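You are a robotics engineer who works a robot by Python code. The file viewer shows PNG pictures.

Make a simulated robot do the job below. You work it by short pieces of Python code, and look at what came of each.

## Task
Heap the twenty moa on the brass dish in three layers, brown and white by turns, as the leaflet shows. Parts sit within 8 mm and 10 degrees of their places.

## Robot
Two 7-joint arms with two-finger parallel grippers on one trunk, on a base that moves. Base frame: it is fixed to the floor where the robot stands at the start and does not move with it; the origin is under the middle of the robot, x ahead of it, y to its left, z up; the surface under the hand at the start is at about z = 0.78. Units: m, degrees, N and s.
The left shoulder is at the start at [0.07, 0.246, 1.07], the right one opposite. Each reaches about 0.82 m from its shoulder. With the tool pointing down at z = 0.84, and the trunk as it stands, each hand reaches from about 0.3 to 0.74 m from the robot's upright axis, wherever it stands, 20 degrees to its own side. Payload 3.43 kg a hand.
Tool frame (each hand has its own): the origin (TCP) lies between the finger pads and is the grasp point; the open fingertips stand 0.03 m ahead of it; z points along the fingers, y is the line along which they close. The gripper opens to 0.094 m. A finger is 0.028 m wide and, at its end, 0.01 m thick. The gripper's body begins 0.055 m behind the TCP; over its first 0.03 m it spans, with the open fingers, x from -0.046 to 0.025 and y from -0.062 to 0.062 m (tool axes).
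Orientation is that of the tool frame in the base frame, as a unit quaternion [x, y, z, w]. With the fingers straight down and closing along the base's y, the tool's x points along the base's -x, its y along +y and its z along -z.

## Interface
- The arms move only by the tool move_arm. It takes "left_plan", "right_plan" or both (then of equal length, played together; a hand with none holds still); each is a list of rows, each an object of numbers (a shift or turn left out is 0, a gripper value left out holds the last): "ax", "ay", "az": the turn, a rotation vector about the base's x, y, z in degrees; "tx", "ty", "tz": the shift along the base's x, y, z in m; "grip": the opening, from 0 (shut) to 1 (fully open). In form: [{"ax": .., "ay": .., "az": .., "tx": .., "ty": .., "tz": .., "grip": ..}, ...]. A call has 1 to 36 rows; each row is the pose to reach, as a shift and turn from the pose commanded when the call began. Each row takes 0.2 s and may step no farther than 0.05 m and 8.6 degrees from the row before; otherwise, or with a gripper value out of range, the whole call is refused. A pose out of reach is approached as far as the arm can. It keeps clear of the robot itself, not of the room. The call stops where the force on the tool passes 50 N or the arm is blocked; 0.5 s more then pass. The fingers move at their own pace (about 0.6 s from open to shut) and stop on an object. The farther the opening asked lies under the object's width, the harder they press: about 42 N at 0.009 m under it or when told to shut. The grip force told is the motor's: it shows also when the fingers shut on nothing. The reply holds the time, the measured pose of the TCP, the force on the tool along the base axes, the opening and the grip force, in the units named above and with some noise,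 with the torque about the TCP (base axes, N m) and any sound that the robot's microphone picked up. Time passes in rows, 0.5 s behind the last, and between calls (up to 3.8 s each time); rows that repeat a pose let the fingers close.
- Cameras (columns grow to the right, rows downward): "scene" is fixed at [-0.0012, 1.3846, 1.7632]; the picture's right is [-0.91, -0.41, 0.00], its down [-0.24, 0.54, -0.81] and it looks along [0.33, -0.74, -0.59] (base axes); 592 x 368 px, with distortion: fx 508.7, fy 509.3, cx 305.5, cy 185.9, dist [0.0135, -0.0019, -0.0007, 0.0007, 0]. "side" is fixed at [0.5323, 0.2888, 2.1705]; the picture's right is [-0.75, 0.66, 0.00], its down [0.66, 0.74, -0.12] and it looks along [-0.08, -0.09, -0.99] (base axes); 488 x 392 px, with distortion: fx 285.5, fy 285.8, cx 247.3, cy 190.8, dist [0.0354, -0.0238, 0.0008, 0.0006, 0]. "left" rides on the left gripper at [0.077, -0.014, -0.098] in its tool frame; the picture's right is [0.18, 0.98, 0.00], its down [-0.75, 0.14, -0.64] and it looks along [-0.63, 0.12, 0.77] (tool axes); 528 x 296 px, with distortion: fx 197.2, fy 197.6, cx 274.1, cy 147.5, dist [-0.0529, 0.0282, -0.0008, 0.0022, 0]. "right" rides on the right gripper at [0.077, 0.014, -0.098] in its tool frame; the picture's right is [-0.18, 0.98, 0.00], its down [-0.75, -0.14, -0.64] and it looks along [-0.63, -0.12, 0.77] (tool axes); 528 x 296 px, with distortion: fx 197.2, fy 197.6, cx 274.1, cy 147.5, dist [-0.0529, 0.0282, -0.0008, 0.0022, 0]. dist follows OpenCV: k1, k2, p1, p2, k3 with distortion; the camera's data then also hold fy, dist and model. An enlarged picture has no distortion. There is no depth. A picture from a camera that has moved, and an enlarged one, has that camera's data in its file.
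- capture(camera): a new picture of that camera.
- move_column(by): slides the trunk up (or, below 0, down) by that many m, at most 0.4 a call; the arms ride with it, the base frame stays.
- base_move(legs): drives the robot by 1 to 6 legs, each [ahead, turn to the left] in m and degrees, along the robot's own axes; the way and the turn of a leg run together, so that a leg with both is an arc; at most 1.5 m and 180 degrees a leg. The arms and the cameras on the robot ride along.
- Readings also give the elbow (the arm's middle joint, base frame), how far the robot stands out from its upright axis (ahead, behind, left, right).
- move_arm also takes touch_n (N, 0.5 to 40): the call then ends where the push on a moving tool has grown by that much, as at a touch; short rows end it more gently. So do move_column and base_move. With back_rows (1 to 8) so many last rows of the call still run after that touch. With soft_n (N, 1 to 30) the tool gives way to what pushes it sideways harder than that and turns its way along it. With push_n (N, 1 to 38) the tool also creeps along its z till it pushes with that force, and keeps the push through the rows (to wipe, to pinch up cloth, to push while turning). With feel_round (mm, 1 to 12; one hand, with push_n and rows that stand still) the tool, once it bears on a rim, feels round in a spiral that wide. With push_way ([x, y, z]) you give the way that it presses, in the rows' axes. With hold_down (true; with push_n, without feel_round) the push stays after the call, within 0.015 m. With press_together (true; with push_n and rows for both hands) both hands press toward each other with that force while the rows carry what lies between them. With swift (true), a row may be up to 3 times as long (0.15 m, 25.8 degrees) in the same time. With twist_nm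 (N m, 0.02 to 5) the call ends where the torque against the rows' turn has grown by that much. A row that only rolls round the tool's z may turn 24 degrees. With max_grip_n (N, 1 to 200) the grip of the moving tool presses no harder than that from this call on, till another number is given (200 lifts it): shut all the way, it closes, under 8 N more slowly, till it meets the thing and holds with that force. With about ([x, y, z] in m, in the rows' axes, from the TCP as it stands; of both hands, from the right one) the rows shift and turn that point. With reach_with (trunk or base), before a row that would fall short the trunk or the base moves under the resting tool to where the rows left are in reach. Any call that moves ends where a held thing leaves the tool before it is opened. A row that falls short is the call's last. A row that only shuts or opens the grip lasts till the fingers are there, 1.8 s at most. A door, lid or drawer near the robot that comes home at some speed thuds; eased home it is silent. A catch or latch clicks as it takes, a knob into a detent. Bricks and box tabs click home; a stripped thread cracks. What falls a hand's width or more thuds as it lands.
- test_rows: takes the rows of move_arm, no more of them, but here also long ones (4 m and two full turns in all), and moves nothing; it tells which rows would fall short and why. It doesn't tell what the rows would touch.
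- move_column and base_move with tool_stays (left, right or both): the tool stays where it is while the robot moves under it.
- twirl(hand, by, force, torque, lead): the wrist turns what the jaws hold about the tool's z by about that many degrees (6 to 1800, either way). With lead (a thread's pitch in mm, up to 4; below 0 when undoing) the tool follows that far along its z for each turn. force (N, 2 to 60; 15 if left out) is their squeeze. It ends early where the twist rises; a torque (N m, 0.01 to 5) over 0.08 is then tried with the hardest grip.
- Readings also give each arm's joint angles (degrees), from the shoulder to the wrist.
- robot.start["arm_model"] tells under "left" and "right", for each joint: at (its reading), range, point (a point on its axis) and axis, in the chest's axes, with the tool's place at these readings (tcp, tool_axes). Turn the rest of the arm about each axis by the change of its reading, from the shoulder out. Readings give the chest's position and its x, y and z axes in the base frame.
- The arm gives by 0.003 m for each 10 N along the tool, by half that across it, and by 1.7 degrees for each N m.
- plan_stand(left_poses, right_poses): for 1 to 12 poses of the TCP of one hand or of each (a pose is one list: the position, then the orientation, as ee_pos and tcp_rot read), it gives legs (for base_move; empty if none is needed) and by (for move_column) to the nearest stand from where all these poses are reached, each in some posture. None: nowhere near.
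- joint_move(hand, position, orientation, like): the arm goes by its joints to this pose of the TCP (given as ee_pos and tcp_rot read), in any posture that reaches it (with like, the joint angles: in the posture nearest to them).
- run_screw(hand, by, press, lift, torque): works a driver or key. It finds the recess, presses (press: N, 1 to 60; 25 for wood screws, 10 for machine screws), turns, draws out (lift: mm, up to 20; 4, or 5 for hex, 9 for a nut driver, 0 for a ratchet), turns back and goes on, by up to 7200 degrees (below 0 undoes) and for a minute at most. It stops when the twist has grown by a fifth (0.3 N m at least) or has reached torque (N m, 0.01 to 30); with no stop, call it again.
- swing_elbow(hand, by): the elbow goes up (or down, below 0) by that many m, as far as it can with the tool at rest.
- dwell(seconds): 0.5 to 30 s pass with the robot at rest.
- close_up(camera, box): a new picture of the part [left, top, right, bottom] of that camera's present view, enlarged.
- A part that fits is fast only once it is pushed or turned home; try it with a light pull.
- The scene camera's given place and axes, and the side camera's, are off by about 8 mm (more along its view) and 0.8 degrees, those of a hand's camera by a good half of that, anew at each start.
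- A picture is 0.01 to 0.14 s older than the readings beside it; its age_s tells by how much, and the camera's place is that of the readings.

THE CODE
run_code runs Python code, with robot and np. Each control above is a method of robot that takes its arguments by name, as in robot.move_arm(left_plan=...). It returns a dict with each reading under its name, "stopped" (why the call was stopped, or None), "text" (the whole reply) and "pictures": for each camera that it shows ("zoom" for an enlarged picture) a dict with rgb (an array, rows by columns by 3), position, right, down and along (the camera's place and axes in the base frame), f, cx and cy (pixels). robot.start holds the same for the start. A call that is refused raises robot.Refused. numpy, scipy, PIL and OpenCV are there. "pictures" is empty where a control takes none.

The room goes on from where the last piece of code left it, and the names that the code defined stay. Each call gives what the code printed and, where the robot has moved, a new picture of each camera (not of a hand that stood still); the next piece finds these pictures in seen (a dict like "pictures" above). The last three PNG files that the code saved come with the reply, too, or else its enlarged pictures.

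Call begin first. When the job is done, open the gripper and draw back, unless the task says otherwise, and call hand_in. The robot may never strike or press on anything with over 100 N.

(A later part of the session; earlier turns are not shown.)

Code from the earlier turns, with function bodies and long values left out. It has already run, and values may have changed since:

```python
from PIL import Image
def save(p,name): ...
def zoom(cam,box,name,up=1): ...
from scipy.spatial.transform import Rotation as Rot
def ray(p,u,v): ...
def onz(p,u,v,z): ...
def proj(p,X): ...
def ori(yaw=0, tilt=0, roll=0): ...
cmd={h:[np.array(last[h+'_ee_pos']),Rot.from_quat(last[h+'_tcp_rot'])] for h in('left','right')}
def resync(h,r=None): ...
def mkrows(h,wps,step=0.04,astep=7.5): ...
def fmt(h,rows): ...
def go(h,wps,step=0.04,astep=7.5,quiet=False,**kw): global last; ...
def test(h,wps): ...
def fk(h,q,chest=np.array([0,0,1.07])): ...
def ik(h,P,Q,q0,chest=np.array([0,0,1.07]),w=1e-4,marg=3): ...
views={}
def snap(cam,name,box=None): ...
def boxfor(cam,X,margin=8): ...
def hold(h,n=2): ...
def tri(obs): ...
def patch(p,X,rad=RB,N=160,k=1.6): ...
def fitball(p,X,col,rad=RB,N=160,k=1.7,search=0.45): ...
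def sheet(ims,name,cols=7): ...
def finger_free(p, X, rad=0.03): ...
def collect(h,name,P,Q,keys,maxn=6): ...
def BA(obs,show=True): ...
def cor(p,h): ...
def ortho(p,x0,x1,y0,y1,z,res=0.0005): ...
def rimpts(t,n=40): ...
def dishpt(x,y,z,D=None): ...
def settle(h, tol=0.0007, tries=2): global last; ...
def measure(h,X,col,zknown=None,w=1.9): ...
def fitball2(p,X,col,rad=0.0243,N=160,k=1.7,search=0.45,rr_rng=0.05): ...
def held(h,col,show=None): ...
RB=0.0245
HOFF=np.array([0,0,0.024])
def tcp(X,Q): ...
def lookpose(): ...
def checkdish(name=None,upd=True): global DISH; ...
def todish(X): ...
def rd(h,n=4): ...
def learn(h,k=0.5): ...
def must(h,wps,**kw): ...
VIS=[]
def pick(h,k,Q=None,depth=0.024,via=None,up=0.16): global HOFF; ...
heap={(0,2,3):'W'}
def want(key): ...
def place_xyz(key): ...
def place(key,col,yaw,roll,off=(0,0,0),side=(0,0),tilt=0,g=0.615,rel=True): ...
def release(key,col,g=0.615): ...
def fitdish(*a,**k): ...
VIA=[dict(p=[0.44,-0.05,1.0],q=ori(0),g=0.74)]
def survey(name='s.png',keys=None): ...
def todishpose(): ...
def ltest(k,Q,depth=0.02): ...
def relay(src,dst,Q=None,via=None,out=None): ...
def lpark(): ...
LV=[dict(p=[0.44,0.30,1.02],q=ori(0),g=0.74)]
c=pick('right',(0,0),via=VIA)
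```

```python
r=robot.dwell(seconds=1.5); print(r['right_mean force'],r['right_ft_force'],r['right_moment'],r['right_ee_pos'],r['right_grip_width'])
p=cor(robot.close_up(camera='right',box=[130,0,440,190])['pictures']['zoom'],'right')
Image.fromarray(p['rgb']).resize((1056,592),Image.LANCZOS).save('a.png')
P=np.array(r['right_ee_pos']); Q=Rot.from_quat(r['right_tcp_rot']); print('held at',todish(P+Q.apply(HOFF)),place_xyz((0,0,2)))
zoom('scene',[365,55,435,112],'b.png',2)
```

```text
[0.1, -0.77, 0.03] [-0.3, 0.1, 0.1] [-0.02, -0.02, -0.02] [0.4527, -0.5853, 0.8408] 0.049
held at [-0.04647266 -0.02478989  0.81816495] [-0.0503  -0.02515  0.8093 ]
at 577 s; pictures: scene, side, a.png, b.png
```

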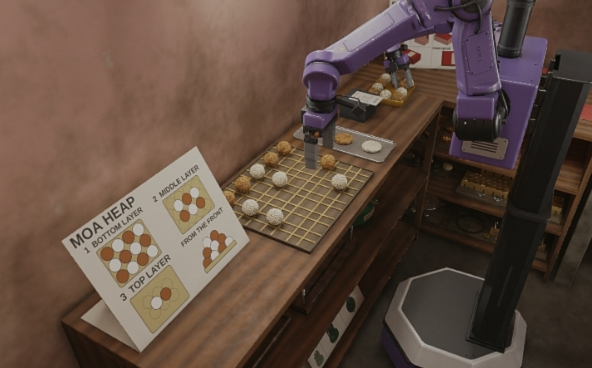

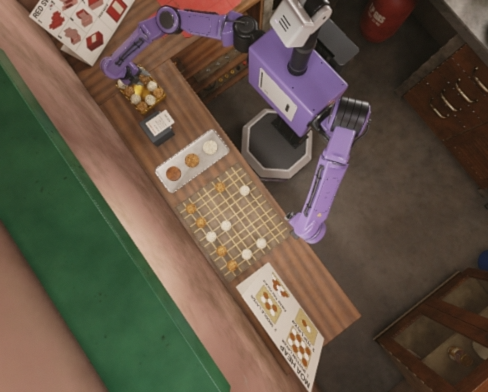

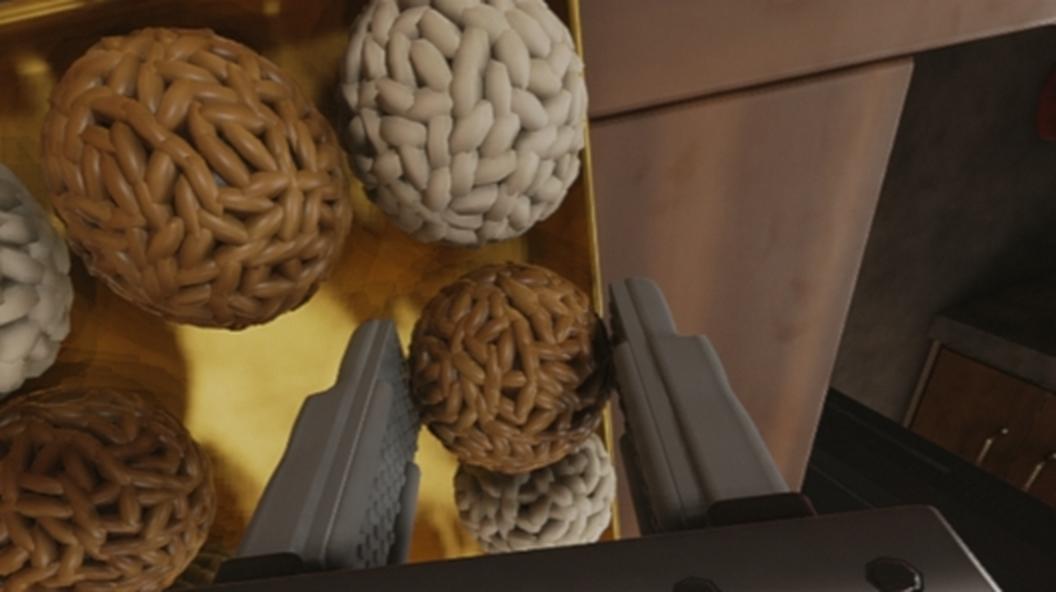

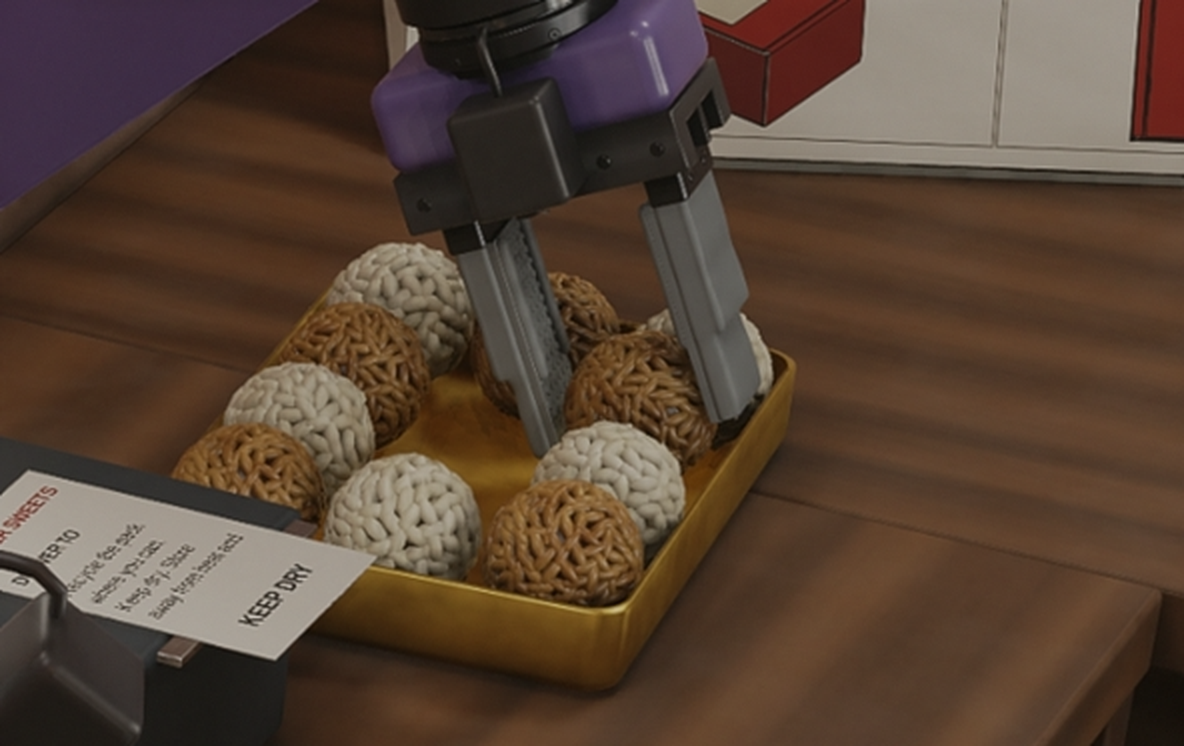

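```python
key=(0,0,2); Q=cmd['right'][1]; P=cmd['right'][0].copy()
X=dishpt(*(place_xyz(key)+[0.0008,-0.0014,0]))
r=go('right',[dict(p=[P[0],tcp(X,Q)[1],P[2]],step=0.001),dict(n=2)],touch_n=2.5)
r=go('right',[dict(p=tcp(X+[0.001,0,0.004],Q),step=0.001),dict(p=tcp(X+[0,0,0.0008],Q),step=0.001),dict(n=3)],touch_n=2.5)
print(np.round(1e3*(np.array(r['right_ee_pos'])-tcp(X,Q)),1),r.get('right_mean force'))
```

```text
right t 577.8 pos [0.4526, -0.5866, 0.842] err mm [0.  0.4 1.3] deg 0.2 F [0.5, 0.1, 0.7] w 0.049 gf 5.8
right t 580.6 pos [0.4481, -0.5873, 0.833] err mm [-1.6 -0.3  0.3] deg 0.2 F [-0.1, -0.2, 0.2] w 0.049 gf 5.8
[-1.6 -0.3  1.1] [0.23, -0.31, -0.17]
at 581 s; pictures: scene, right, side
```

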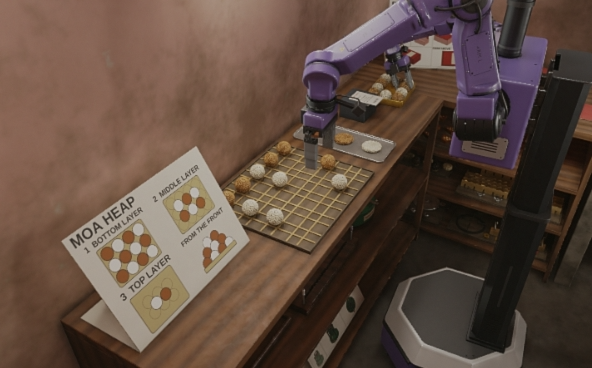

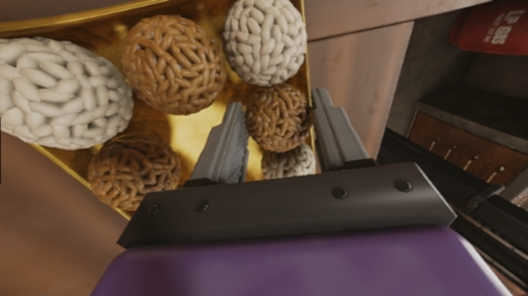

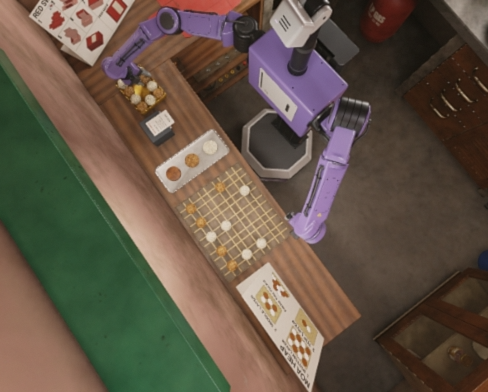

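```python
release(key,'B'); survey('s1.png')
def clearance(x,Q,others,depth=0.024,w=0.057):
    T=x-Q.apply([0,0,depth]); Qi=Q.inv(); O=Qi.apply(np.array(others)-T); best=1
    for ww in(0.049,w):
      for s in(1,-1):
        for (y1,z0,z1,hx) in((0.010,0.003,0.03,0.014),(0.0155,-0.055,0.003,0.015)):
            lo=np.array([-hx,ww/2,z0]); hi=np.array([hx,ww/2+y1,z1]); P=O*[1,s,1]
            best=min(best,(np.linalg.norm(P-np.clip(P,lo,hi),axis=1)-RB).min())
    lo=np.array([-0.046,-0.062,-0.085]); hi=np.array([0.025,0.062,-0.055])
    best=min(best,(np.linalg.norm(O-np.clip(O,lo,hi),axis=1)-RB).min())
    cs=np.array([[a,b*(w/2+0.01),0.03] for a in(-.014,.014) for b in(-1,1)])
    fl=(T+Q.apply(cs))[:,2].min()-0.7845
    return best,fl
def minraise(key,yaw,roll,others,off=(0,0),tilt=0,depth=0.024,m=0.001):
    Q=ori(yaw,tilt,roll)
    for dz in np.arange(0,0.03,0.0005):
        x=place_xyz(key)+[off[0],off[1],dz]
        b,fl=clearance(x,Q,others,depth)
        if b>m and fl>m and (np.linalg.norm(np.array(others)-x,axis=1)>2*RB-1e-4).all(): return round(float(dz*1e3),1)
oth=[place_xyz(k) for k in heap]
for depth in(0.024,0.026):
  for roll in(24,30,35,40):
    print(depth,roll,[minraise((0,1,1),0,roll,oth,(0,-o),depth=depth) for o in(0,0.002,0.004,0.006)])
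oth2=oth+[place_xyz((0,1,1))]
for depth in(0.024,0.026):
  for tilt in(0,15,30,45):
    print('last',depth,tilt,[minraise((0,1,2),45,roll,oth2,tilt=tilt,depth=depth) for roll in(0,10)])
```

```text
dish [ 0.49   -0.5617 -0.0106  0.0774  0.1029  0.8101] deg -0.61 148 res mm 0.28
(0, 0, 0)B (2.3,1.3) 0.4; (0, 0, 1)W (-0.4,1.5) 1.0; (0, 0, 2)B (-0.5,1.8) 0.5; (0, 0, 3)W (-0.8,1.5) 0.9; (0, 1, 0)W (0.7,1.0) 1.0; (0, 1, 3)B (-0.7,-0.5) 0.6; (0, 2, 0)B (2.3,1.5) 0.6; (0, 2, 1)W (1.3,1.0) 0.9; (0, 2, 2)B (-0.3,2.7) 0.7; (0, 2, 3)W (-0.1,-1.2) 0.9
0.024 24 [12.0, 11.0, 9.5, 7.5]
0.024 30 [7.5, 6.0, 4.5, 2.0]
0.024 35 [3.5, 3.5, 3.5, 3.5]
0.024 40 [6.0, 6.0, 6.0, 6.0]
0.026 24 [10.0, 8.5, 7.0, 4.5]
0.026 30 [5.0, 3.5, 1.5, 0.0]
0.026 35 [2.0, 2.0, 2.0, 2.0]
0.026 40 [4.5, 4.5, 4.5, 4.5]
last 0.024 0 [20.0, 26.5]
last 0.024 15 [19.5, 26.0]
last 0.024 30 [17.5, 23.0]
last 0.024 45 [20.5, 21.5]
last 0.026 0 [18.0, 24.5]
last 0.026 15 [18.5, 23.5]
last 0.026 30 [17.5, 20.5]
last 0.026 45 [20.5, 21.0]
at 587 s; pictures: scene, right, side, s1.png
```

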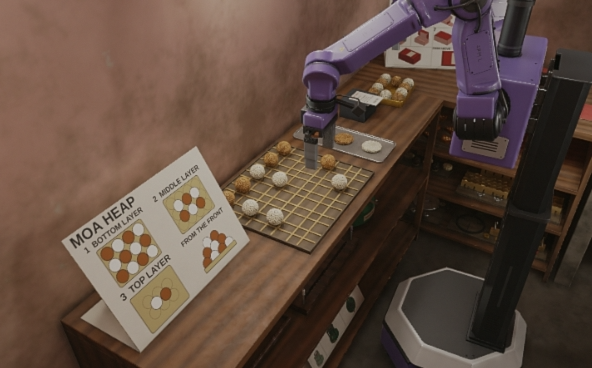

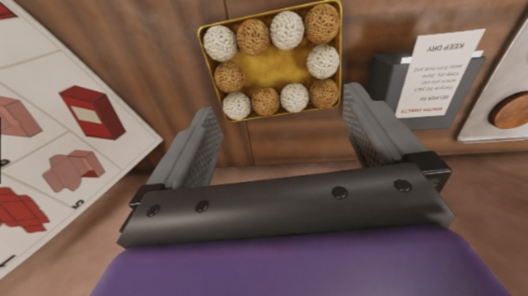

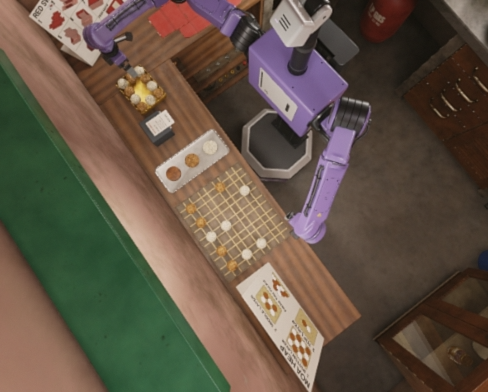

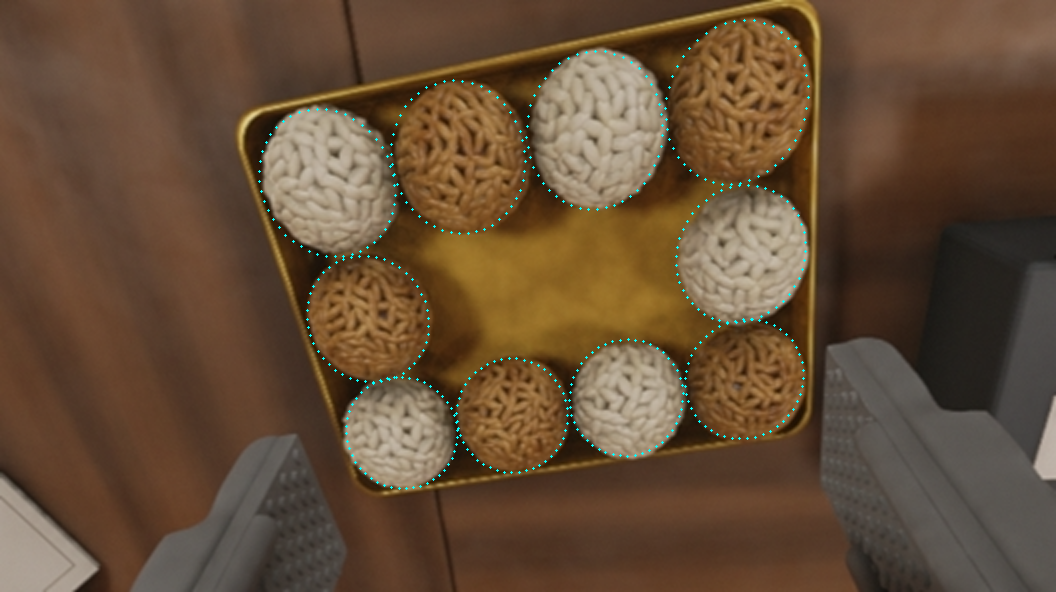

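```python
c=pick('right',(1,0),via=VIA,depth=0.025)
todishpose()
place((0,1,1),c,0,35,off=(0.0004,0.0,0.0025),side=(0,-0.006),g=0.605)
survey('s1.png')
```

```text
picked (1, 0) B seen off mm [-1.   0.2  0. ] inl 0.98 in hand [-1.5  0.3 25.4] w 0.0489
dish [ 0.4898 -0.5626 -0.008   0.0774  0.1029  0.8101] deg -0.46 114 res mm 0.27
set (0, 1, 1) B err mm [ 0.7 -0.2  0.9] F [-0.36, 0.37, 0.44] w 0.0489
dish [ 0.4891 -0.5611 -0.0124  0.0774  0.1029  0.8101] deg -0.71 144 res mm 0.38
(0, 0, 0)B (2.8,1.1) 0.4; (0, 0, 1)W (-0.5,1.4) 0.9; (0, 0, 2)B (-0.7,1.6) 0.6; (0, 0, 3)W (-0.7,1.2) 0.9; (0, 1, 0)W (0.8,1.1) 0.9; (0, 1, 1)B (0.8,0.6) 0.6; (0, 1, 3)B (-0.6,-1.1) 0.6; (0, 2, 0)B (3.0,1.4) 0.6; (0, 2, 1)W (1.8,1.0) 0.9; (0, 2, 2)B (-0.0,2.0) 0.5; (0, 2, 3)W (0.1,-1.3) 0.9
at 616 s; pictures: scene, side, s1.png
```

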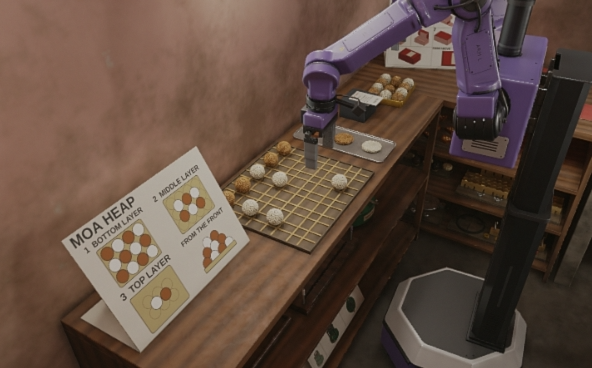

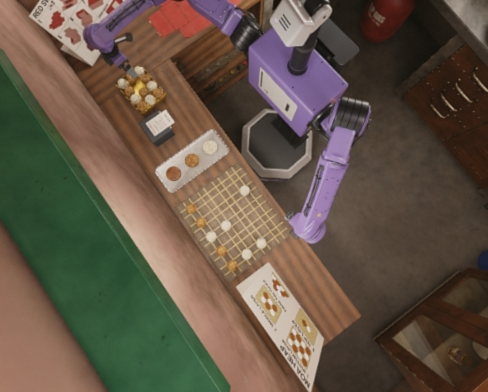

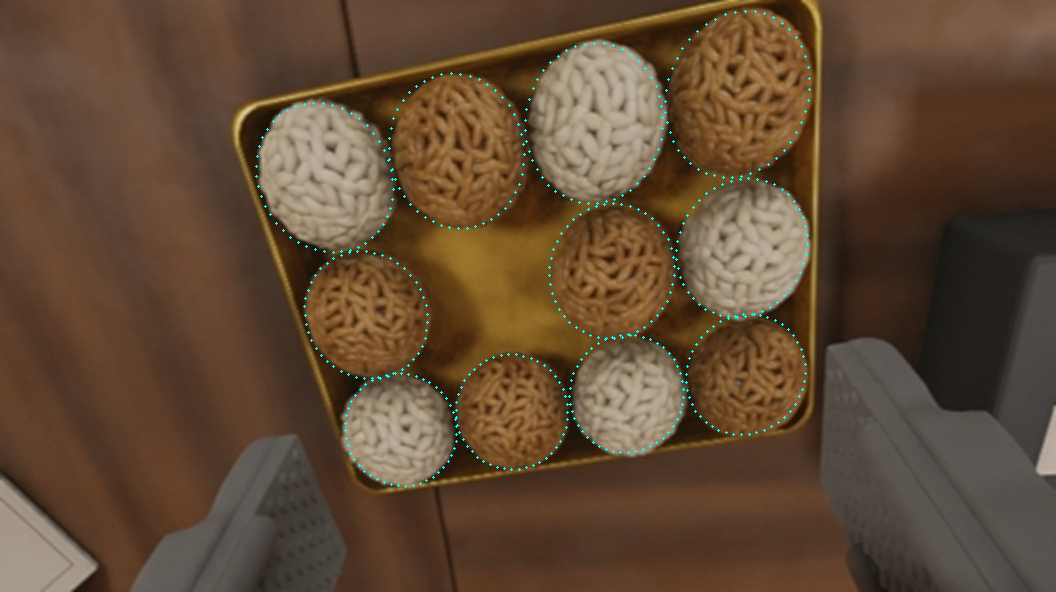

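```python
c=pick('right',(0,1),via=VIA,depth=0.0255)
todishpose()
dz=minraise((0,1,2),45,0,[place_xyz(k) for k in heap],depth=HOFF[2],m=0.0005)/1e3; print(dz)
place((0,1,2),c,45,0,off=(0,0.0,dz-0.001),side=(0,0),g=0.605)
survey('s1.png')
```

```text
picked (0, 1) W seen off mm [1.3 0.9 0. ] inl 0.90 in hand [ 1.  -0.2 25.1] w 0.0492
right t 632.6 pos [0.4612, -0.5516, 1.0222] err mm [1.7 2.2 2.2] deg 0.2 F [-0.4, -0.4, -0.5] w 0.0492 gf 5.5
dish [ 0.4897 -0.5627 -0.0112  0.0774  0.1029  0.8101] deg -0.64 111 res mm 0.16
0.018
right t 635.1 pos [0.49, -0.5895, 0.9038] err mm [ 0.  -2.7 -2.6] deg 0.3 F [0.6, -0.7, 0.8] w 0.0492 gf 6.1
STOPPED stopped in row 7 (right hand): the force on the tool changed by as much as was asked; the commanded pose now lies on the row's line, as far along as the tool got
set (0, 1, 2) W err mm [0.3 0.8 1.6] F [-1.14, -0.3, 1.73] w 0.0492
dish [ 0.4898 -0.5622 -0.0097  0.0774  0.1029  0.8101] deg -0.56 148 res mm 0.39
(0, 0, 0)B (2.4,1.4) 0.4; (0, 0, 1)W (-0.3,1.4) 1.0; (0, 0, 2)B (-0.6,2.3) 0.4; (0, 0, 3)W (-0.7,1.3) 0.9; (0, 1, 0)W (1.1,1.5) 0.9; (0, 1, 1)B (1.3,2.6) 0.4; (0, 1, 2)W (0.4,0.0) 0.9; (0, 1, 3)B (-0.2,-0.7) 0.6; (0, 2, 0)B (3.1,1.4) 0.6; (0, 2, 1)W (2.1,0.9) 1.0; (0, 2, 2)B (2.1,-2.4) 0.5; (0, 2, 3)W (0.2,-1.6) 0.9
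at 646 s; pictures: scene, side, s1.png
```

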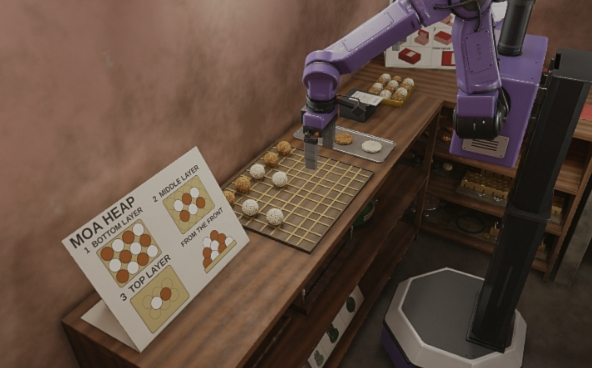

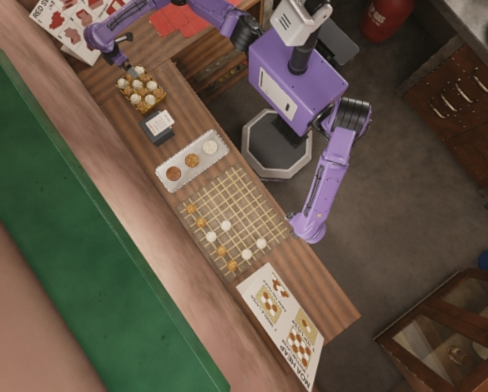

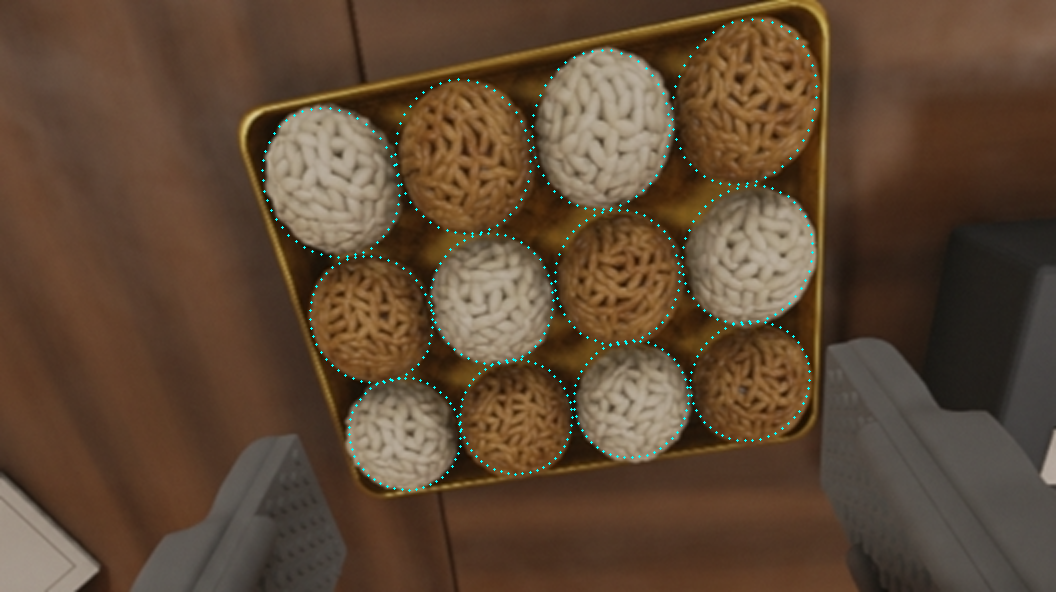

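```python
must('left',[dict(p=[0.42,0.55,1.08],q=ori(0,25)),dict(n=3)])
pA=cor(snap('left','LF1'),'left')
p=cor(snap('left','LF1z',[150,0,480,186]),'left')
Image.fromarray(p['rgb'][::-1,::-1]).resize((1056,592),Image.LANCZOS).save('a.png')
must('left',[dict(p=[0.50,0.30,1.04],q=ori(20,15)),dict(n=3)])
p=cor(snap('left','LF2z',[190,0,520,186]),'left')
Image.fromarray(p['rgb']).resize((1056,592),Image.LANCZOS).save('b.png')
```

```text
left t 647.3 pos [0.4191, 0.5525, 1.0818] err mm [-0.9  2.5  1.8] deg 0.1 F [-0.6, -1.0, 0.4] w 0.0941 gf 0.2
at 650 s; pictures: scene, left, side, a.png, b.png
```

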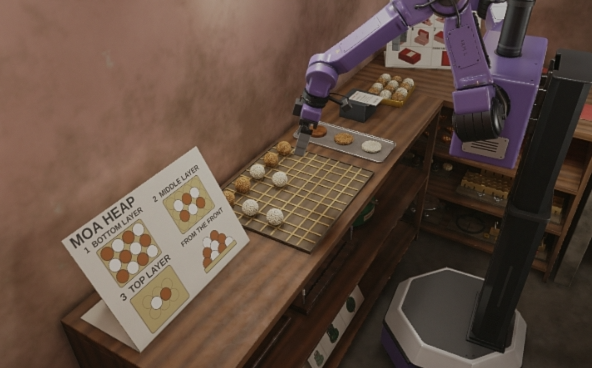

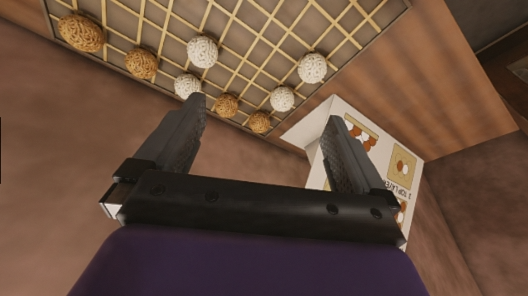

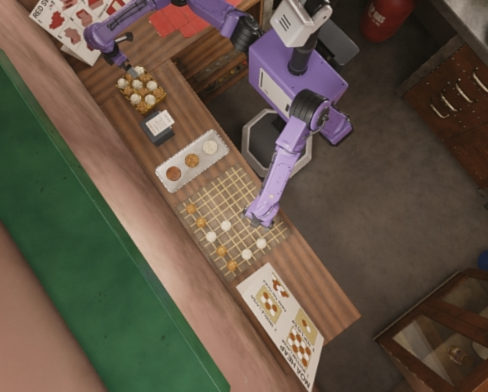

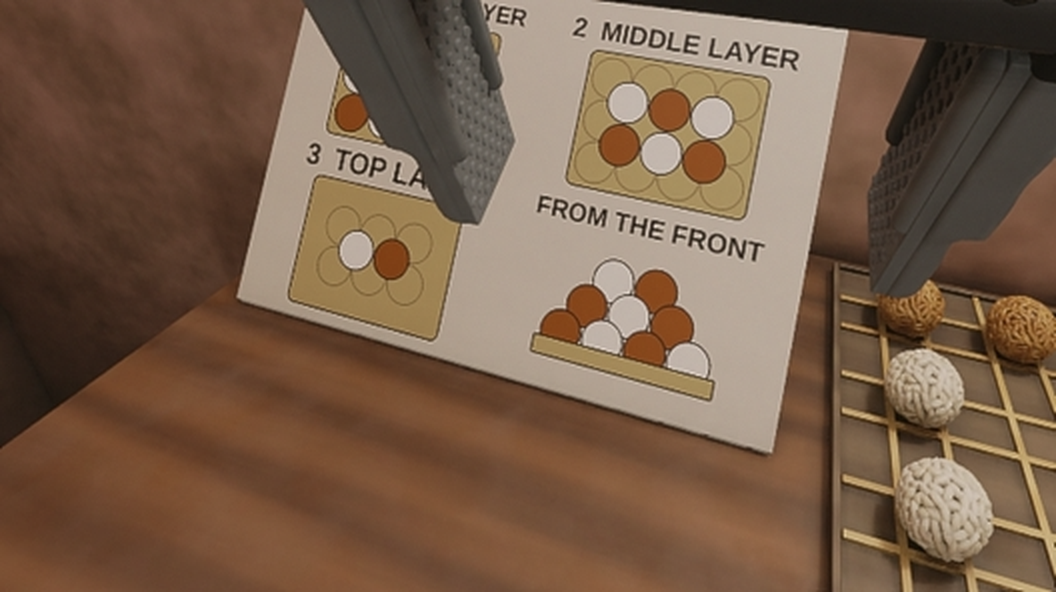

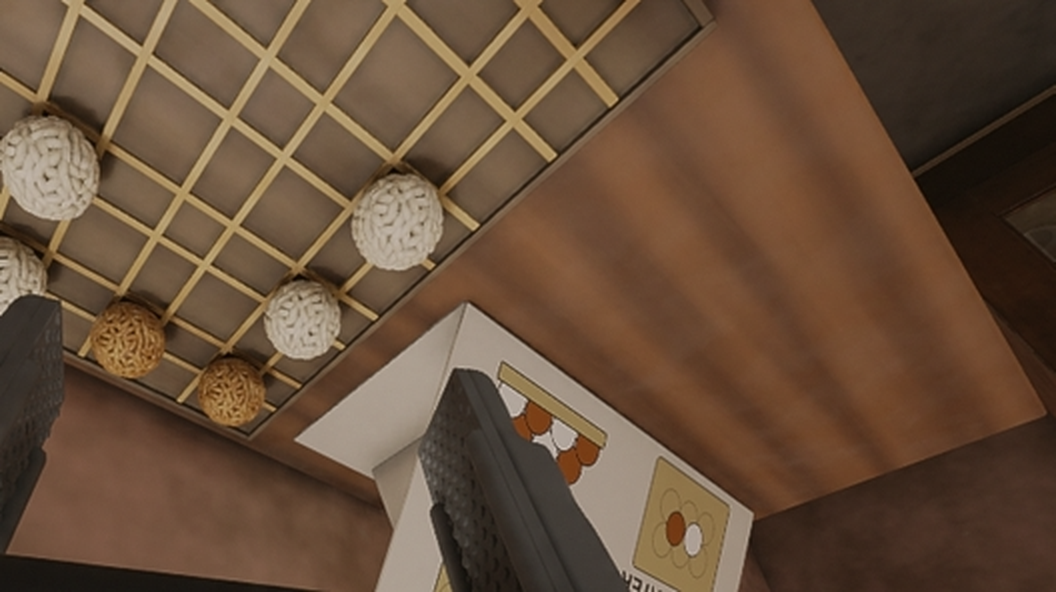

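```python
p1=cor(views['LF1z'],'left'); p2=cor(views['LF2z'],'left')
f1=lambda u,v:((1056-u)/2-.5,(592-v)/2-.5); f2=lambda u,v:(u/2-.25,v/2-.25)
c0=tri([(p1,f1(772,453)),(p2,f2(466,302))]); print('corner',c0)
n1=np.cross(ray(p1,*f1(772,453))[1],ray(p1,*f1(848,30))[1]); n2=np.cross(ray(p2,*f2(466,302))[1],ray(p2,*f2(376,590))[1])
d=np.cross(n1,n2); d/=d[2]; 
for z in(0.85,0.9,0.95,1.0,1.04): print(c0+d*(z-c0[2]))
print('base back',onz(p2,*f2(297,440),0.782))
print('wall',onz(p2,*f2(300,478),0.78))
print(ltest((3,0),ori(0,20)),ltest((3,1),ori(0,20)),ltest((3,2),ori(0,20)),ltest((3,3),ori(0,20)))
```

```text
corner [0.57800498 0.48806386 0.78228352]
[0.61713213 0.48425141 0.85      ]
[0.64602254 0.4814364  0.9       ]
[0.67491296 0.47862139 0.95      ]
[0.70380338 0.47580638 1.        ]
[0.72691571 0.47355437 1.04      ]
base back [0.76542803 0.4711807  0.782     ]
wall [0.81519729 0.50556276 0.78      ]
every row is in reach every row is in reach every row is in reach every row is in reach
at 650 s; pictures: scene, side
```

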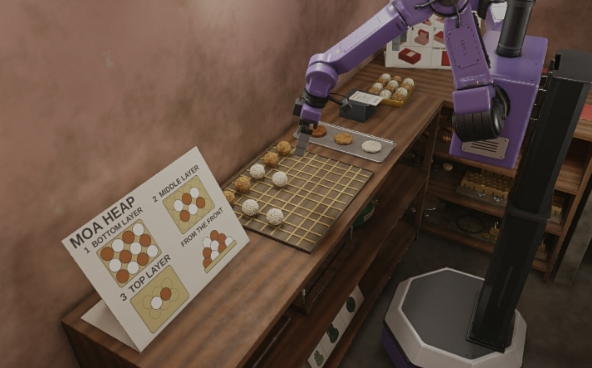

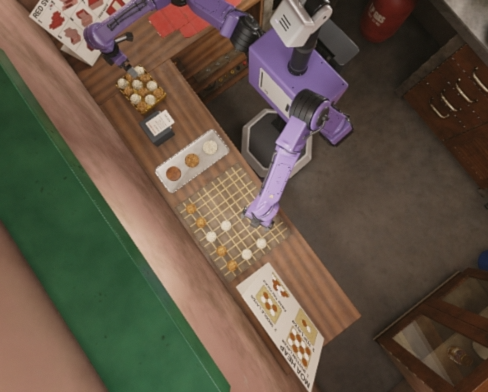

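```python
relay((2,2),(0,0),via=[dict(p=[0.52,0.24,0.98],q=ori(0),g=0.74)])
relay((3,0),(1,0),Q=ori(0,22))
relay((3,2),(0,1),Q=ori(0,22))
lpark(); sheet(VIS[-3:],'b.png',3)
```

```text
left t 654.0 pos [0.6113, 0.2283, 0.8325] err mm [-3.4  1.  -1.2] deg 0.2 F [-0.6, -0.6, -0.4] w 0.0613 gf 0.1
picked (2, 2) W seen off mm [ 0.8 -0.4  0. ] inl 0.82 in hand [-1.  -1.  20.2] w 0.0487
  put in (0, 0) [-1.   0.5  1.5] 0.0487
picked (3, 0) B seen off mm [0.5 0.4 0. ] inl 0.98 in hand [-0.3  0.6 18.9] w 0.0488
  put in (1, 0) [ 2.5 -1.2  0.5] 0.0488
picked (3, 2) W seen off mm [-0.3  0.1  0. ] inl 0.90 in hand [ 0.8  1.6 18.6] w 0.049
  put in (0, 1) [ 1.1 -1.8  0.9] 0.049
left t 697.2 pos [0.4407, 0.1601, 0.931] err mm [ 2.5 -0.6 -2.7] deg 0.2 F [-1.1, 0.2, 0.4] w 0.062 gf 0.2
at 700 s; pictures: scene, left, side, b.png
```

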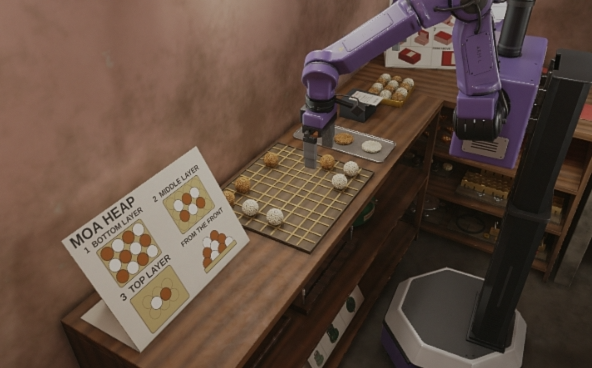

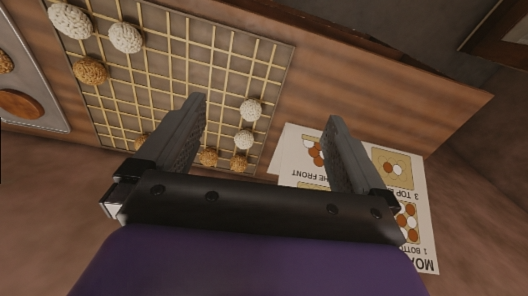

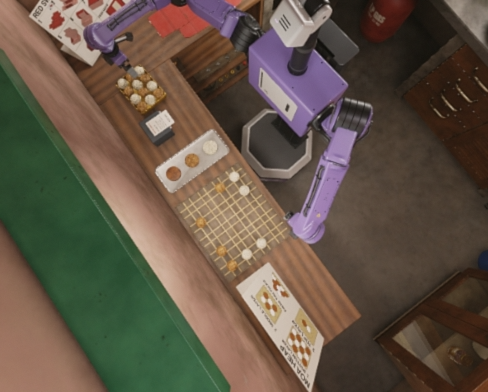

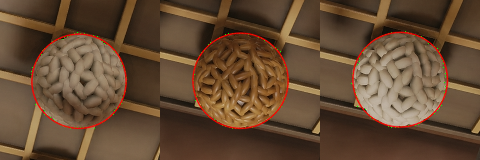

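```python
c=pick('right',(1,0),via=VIA)
todishpose()
place((1,1,1),c,90,0,off=(0.0005,0.0003,0.001))
survey('s1.png')
```

```text
picked (1, 0) B seen off mm [ 1.5 -0.   0. ] inl 0.94 in hand [ 1.   0.  24.3] w 0.0488
dish [ 0.4894 -0.5612 -0.0102  0.0774  0.1029  0.8101] deg -0.59 111 res mm 0.19
set (1, 1, 1) B err mm [1.3 1.7 0.8] F [0.0, 0.08, -0.27] w 0.0488
dish [ 0.49   -0.5619 -0.0115  0.0774  0.1029  0.8101] deg -0.66 144 res mm 0.28
(1, 1, 1)B (-1.3,0.6) 0.6
at 731 s; pictures: scene, side, s1.png
```

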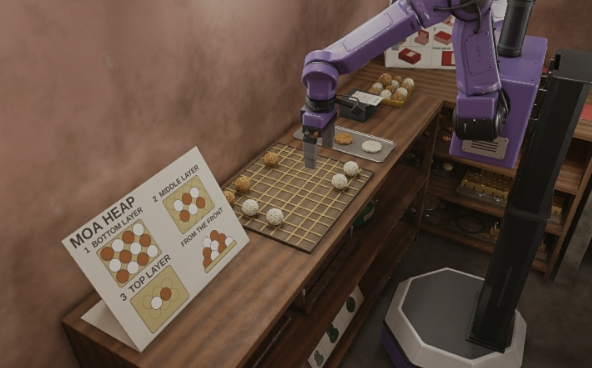

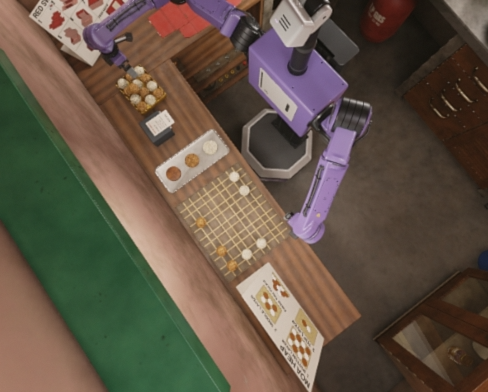

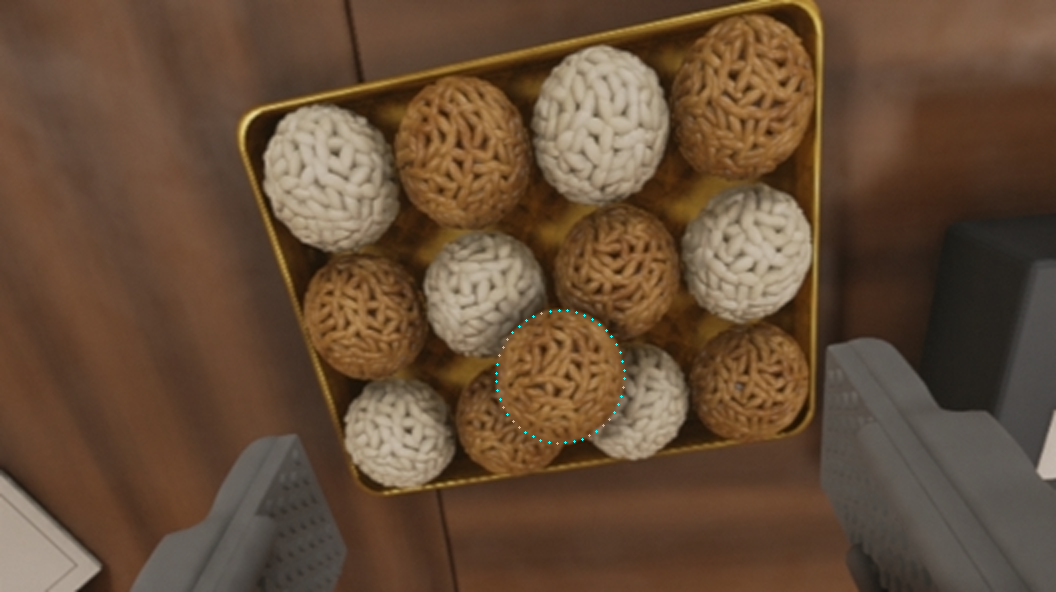

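```python
c=pick('right',(0,0),via=VIA)
todishpose()
place((1,1,0),c,90,0,off=(0.0005,0.0012,0.0015),side=(0,0.002))
survey('s1.png')
c=pick('right',(0,1),via=VIA)
todishpose()
place((1,1,2),c,90,0,off=(-0.0005,-0.0012,0.0015),side=(0,-0.002))
survey('s2.png')
```

```text
picked (0, 0) W seen off mm [ 1.4 -1.2  0. ] inl 0.81 in hand [ 0.7 -0.7 24.7] w 0.0489
dish [ 0.4895 -0.5613 -0.0069  0.0774  0.1029  0.8101] deg -0.40 108 res mm 0.31
set (1, 1, 0) W err mm [-0.   0.2  2.2] F [-0.03, -0.35, -0.58] w 0.0489
dish [ 0.4901 -0.5623 -0.0106  0.0774  0.1029  0.8101] deg -0.61 141 res mm 0.30
(1, 1, 0)W (0.8,0.6) 0.9; (1, 1, 1)B (-1.5,0.8) 0.6
picked (0, 1) W seen off mm [ 1.4 -0.4  0. ] inl 0.83 in hand [-0.2 -1.7 23.9] w 0.049
dish [ 0.4891 -0.5615 -0.0084  0.0774  0.1029  0.8101] deg -0.48 108 res mm 0.23
set (1, 1, 2) W err mm [0.2 2.2 0.9] F [0.1, -0.28, -0.33] w 0.049
dish [ 0.4881 -0.5611 -0.0122  0.0774  0.1029  0.8101] deg -0.70 143 res mm 0.22
(1, 1, 0)W (0.7,0.5) 0.9; (1, 1, 1)B (-1.4,-0.3) 0.5; (1, 1, 2)W (0.1,-1.4) 0.9
at 793 s; pictures: scene, side, s1.png, s2.png
```

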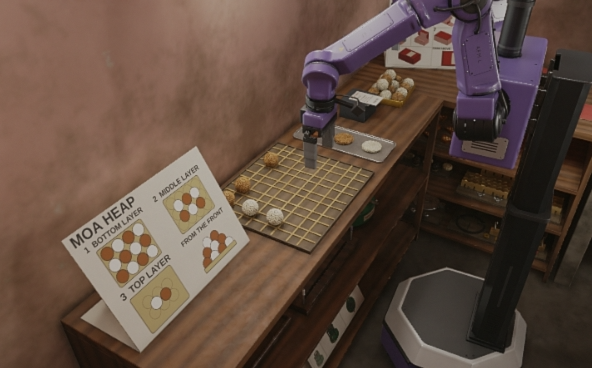

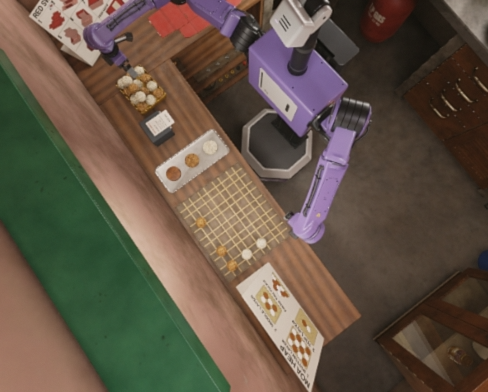

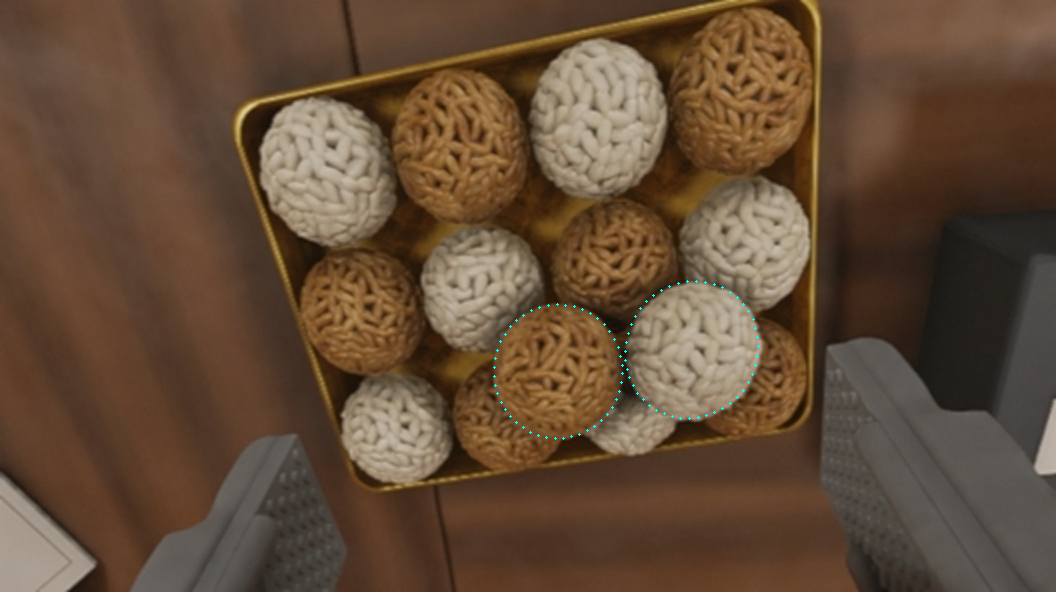

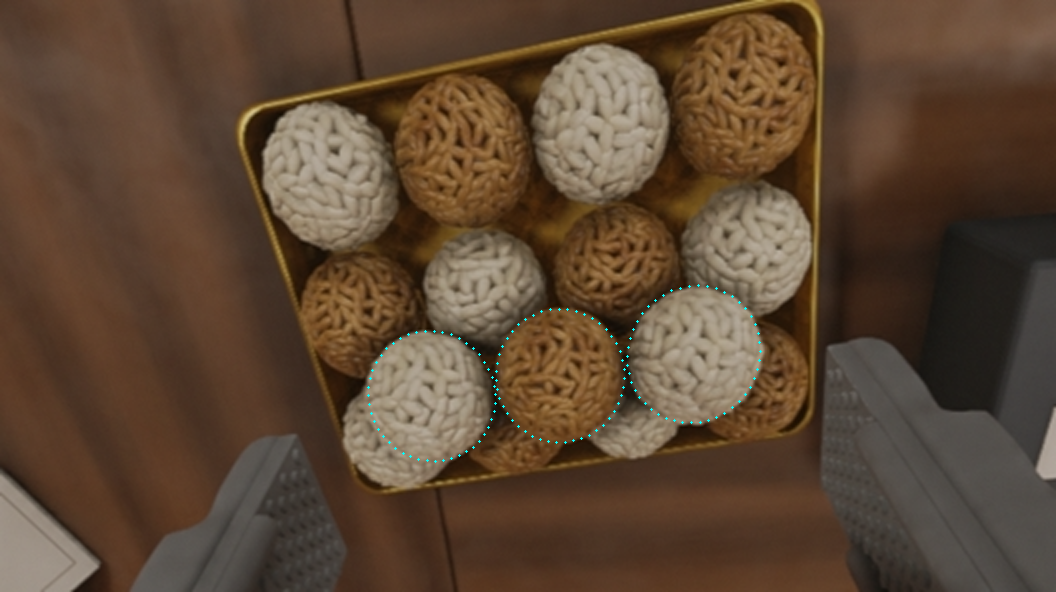

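```python
relay((1,4),(0,1),via=[dict(p=[0.46,0.36,1.02],q=ori(0),g=0.74)])
relay((3,1),(1,0),Q=ori(0,22))
relay((3,3),(0,0),Q=ori(0,22))
lpark(); sheet(VIS[-3:],'b.png',3)
oth=[place_xyz(k) for k in list(heap)+[(1,0,0),(1,0,2)]]
print('diag',minraise((1,0,1),45,0,oth,depth=0.025),minraise((1,0,1),45,-8,oth,depth=0.025))
for roll in(0,-10,-15,-20,-25,-30):
    print(roll,[minraise((1,0,1),90,roll,oth,(-o,0),depth=0.025) for o in(0,0.003,0.006,0.009,0.012)])
```

```text
left t 795.7 pos [0.5478, 0.3962, 0.8875] err mm [ 3.4 -1.4 -1.2] deg 0.0 F [-0.4, -0.4, 0.6] w 0.0699 gf 0.1
picked (1, 4) W seen off mm [-2.1  1.   0. ] inl 0.90 in hand [-0.8  0.7 19.2] w 0.0488
  put in (0, 1) [ 2.  -1.2  0. ] 0.0488
left t 816.9 pos [0.6971, 0.1383, 0.9234] err mm [ 5.2 -0.3 -0.3] deg 0.2 F [0.6, 0.7, -1.3] w 0.0491 gf 4.6
picked (3, 1) B seen off mm [ 1.  -0.4  0. ] inl 0.96 in hand [ 0.   0.7 20.6] w 0.0491
left t 821.8 pos [0.5163, 0.0717, 0.8386] err mm [ 0.9 -0.3  3.3] deg 0.1 F [0.0, -0.1, -0.3] w 0.0491 gf 4.6
  put in (1, 0) [ 0.9 -0.3  4.3] 0.0491
left t 822.8 pos [0.5164, 0.0715, 0.8384] err mm [ 1.  -0.5  3.1] deg 0.1 F [0.4, 0.1, -0.8] w 0.0624 gf 0.1
picked (3, 3) B seen off mm [-1.1  0.9  0. ] inl 0.93 in hand [ 0.5 -0.8 20.5] w 0.0487
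  put in (0, 0) [0.5 0.  0.7] 0.0487
diag 19.0 24.0
0 [28.0, 26.0, 23.5, 20.0, 14.5]
-10 [21.0, 19.5, 17.0, 13.5, 8.5]
-15 [17.5, 16.0, 13.5, 10.0, 6.5]
-20 [14.0, 12.0, 9.5, 5.5, 6.5]
-25 [10.5, 8.0, 6.5, 5.0, 6.5]
-30 [12.5, 11.5, 10.0, 8.0, 6.5]
at 844 s; pictures: scene, side, b.png
```

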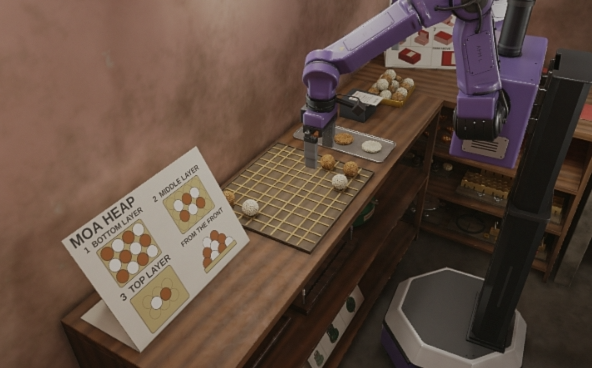

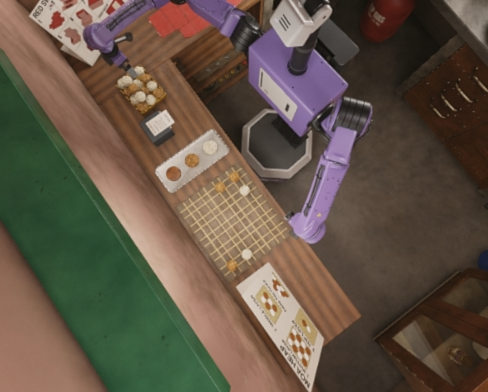

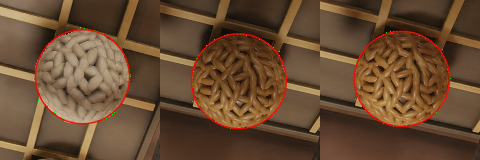

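```python
c=pick('right',(0,0),via=VIA)
todishpose()
place((1,0,0),c,0,0,off=(-0.0008,0.001,0.0018),side=(-0.002,0))
survey('s1.png')
c=pick('right',(1,0),via=VIA)
todishpose()
place((1,0,2),c,0,0,off=(-0.001,-0.001,0.0018),side=(-0.002,0))
survey('s2.png')
```

```text
picked (0, 0) B seen off mm [ 0.  -0.5  0. ] inl 0.92 in hand [ 0.4  1.  25.6] w 0.049
dish [ 0.4899 -0.5616 -0.0106  0.0774  0.1029  0.8101] deg -0.61 113 res mm 0.32
set (1, 0, 0) B err mm [ 0.4 -0.1  0.9] F [-0.4, 0.04, 0.12] w 0.049
dish [ 0.4897 -0.5631 -0.0095  0.0774  0.1029  0.8101] deg -0.55 153 res mm 0.33
(1, 0, 0)B (-0.0,1.4) 0.6; (1, 1, 0)W (1.1,0.8) 0.8; (1, 1, 1)B (-0.7,-0.3) 0.6; (1, 1, 2)W (0.2,-1.3) 0.8
picked (1, 0) B seen off mm [-1.2  0.4  0. ] inl 0.93 in hand [-0.5  0.6 24.2] w 0.049
dish [ 0.4886 -0.5623 -0.0099  0.0774  0.1029  0.8101] deg -0.56 115 res mm 0.27
set (1, 0, 2) B err mm [ 0.4 -0.7  1.1] F [0.29, 0.1, 0.02] w 0.049
dish [ 0.4892 -0.5626 -0.0108  0.0774  0.1029  0.8101] deg -0.62 150 res mm 0.25
(1, 0, 0)B (0.3,1.0) 0.7; (1, 0, 2)B (1.1,-1.6) 0.7; (1, 1, 0)W (1.0,0.6) 0.8; (1, 1, 1)B (-1.0,0.1) 0.5; (1, 1, 2)W (0.5,-1.3) 0.7
at 898 s; pictures: scene, side, s1.png, s2.png
```

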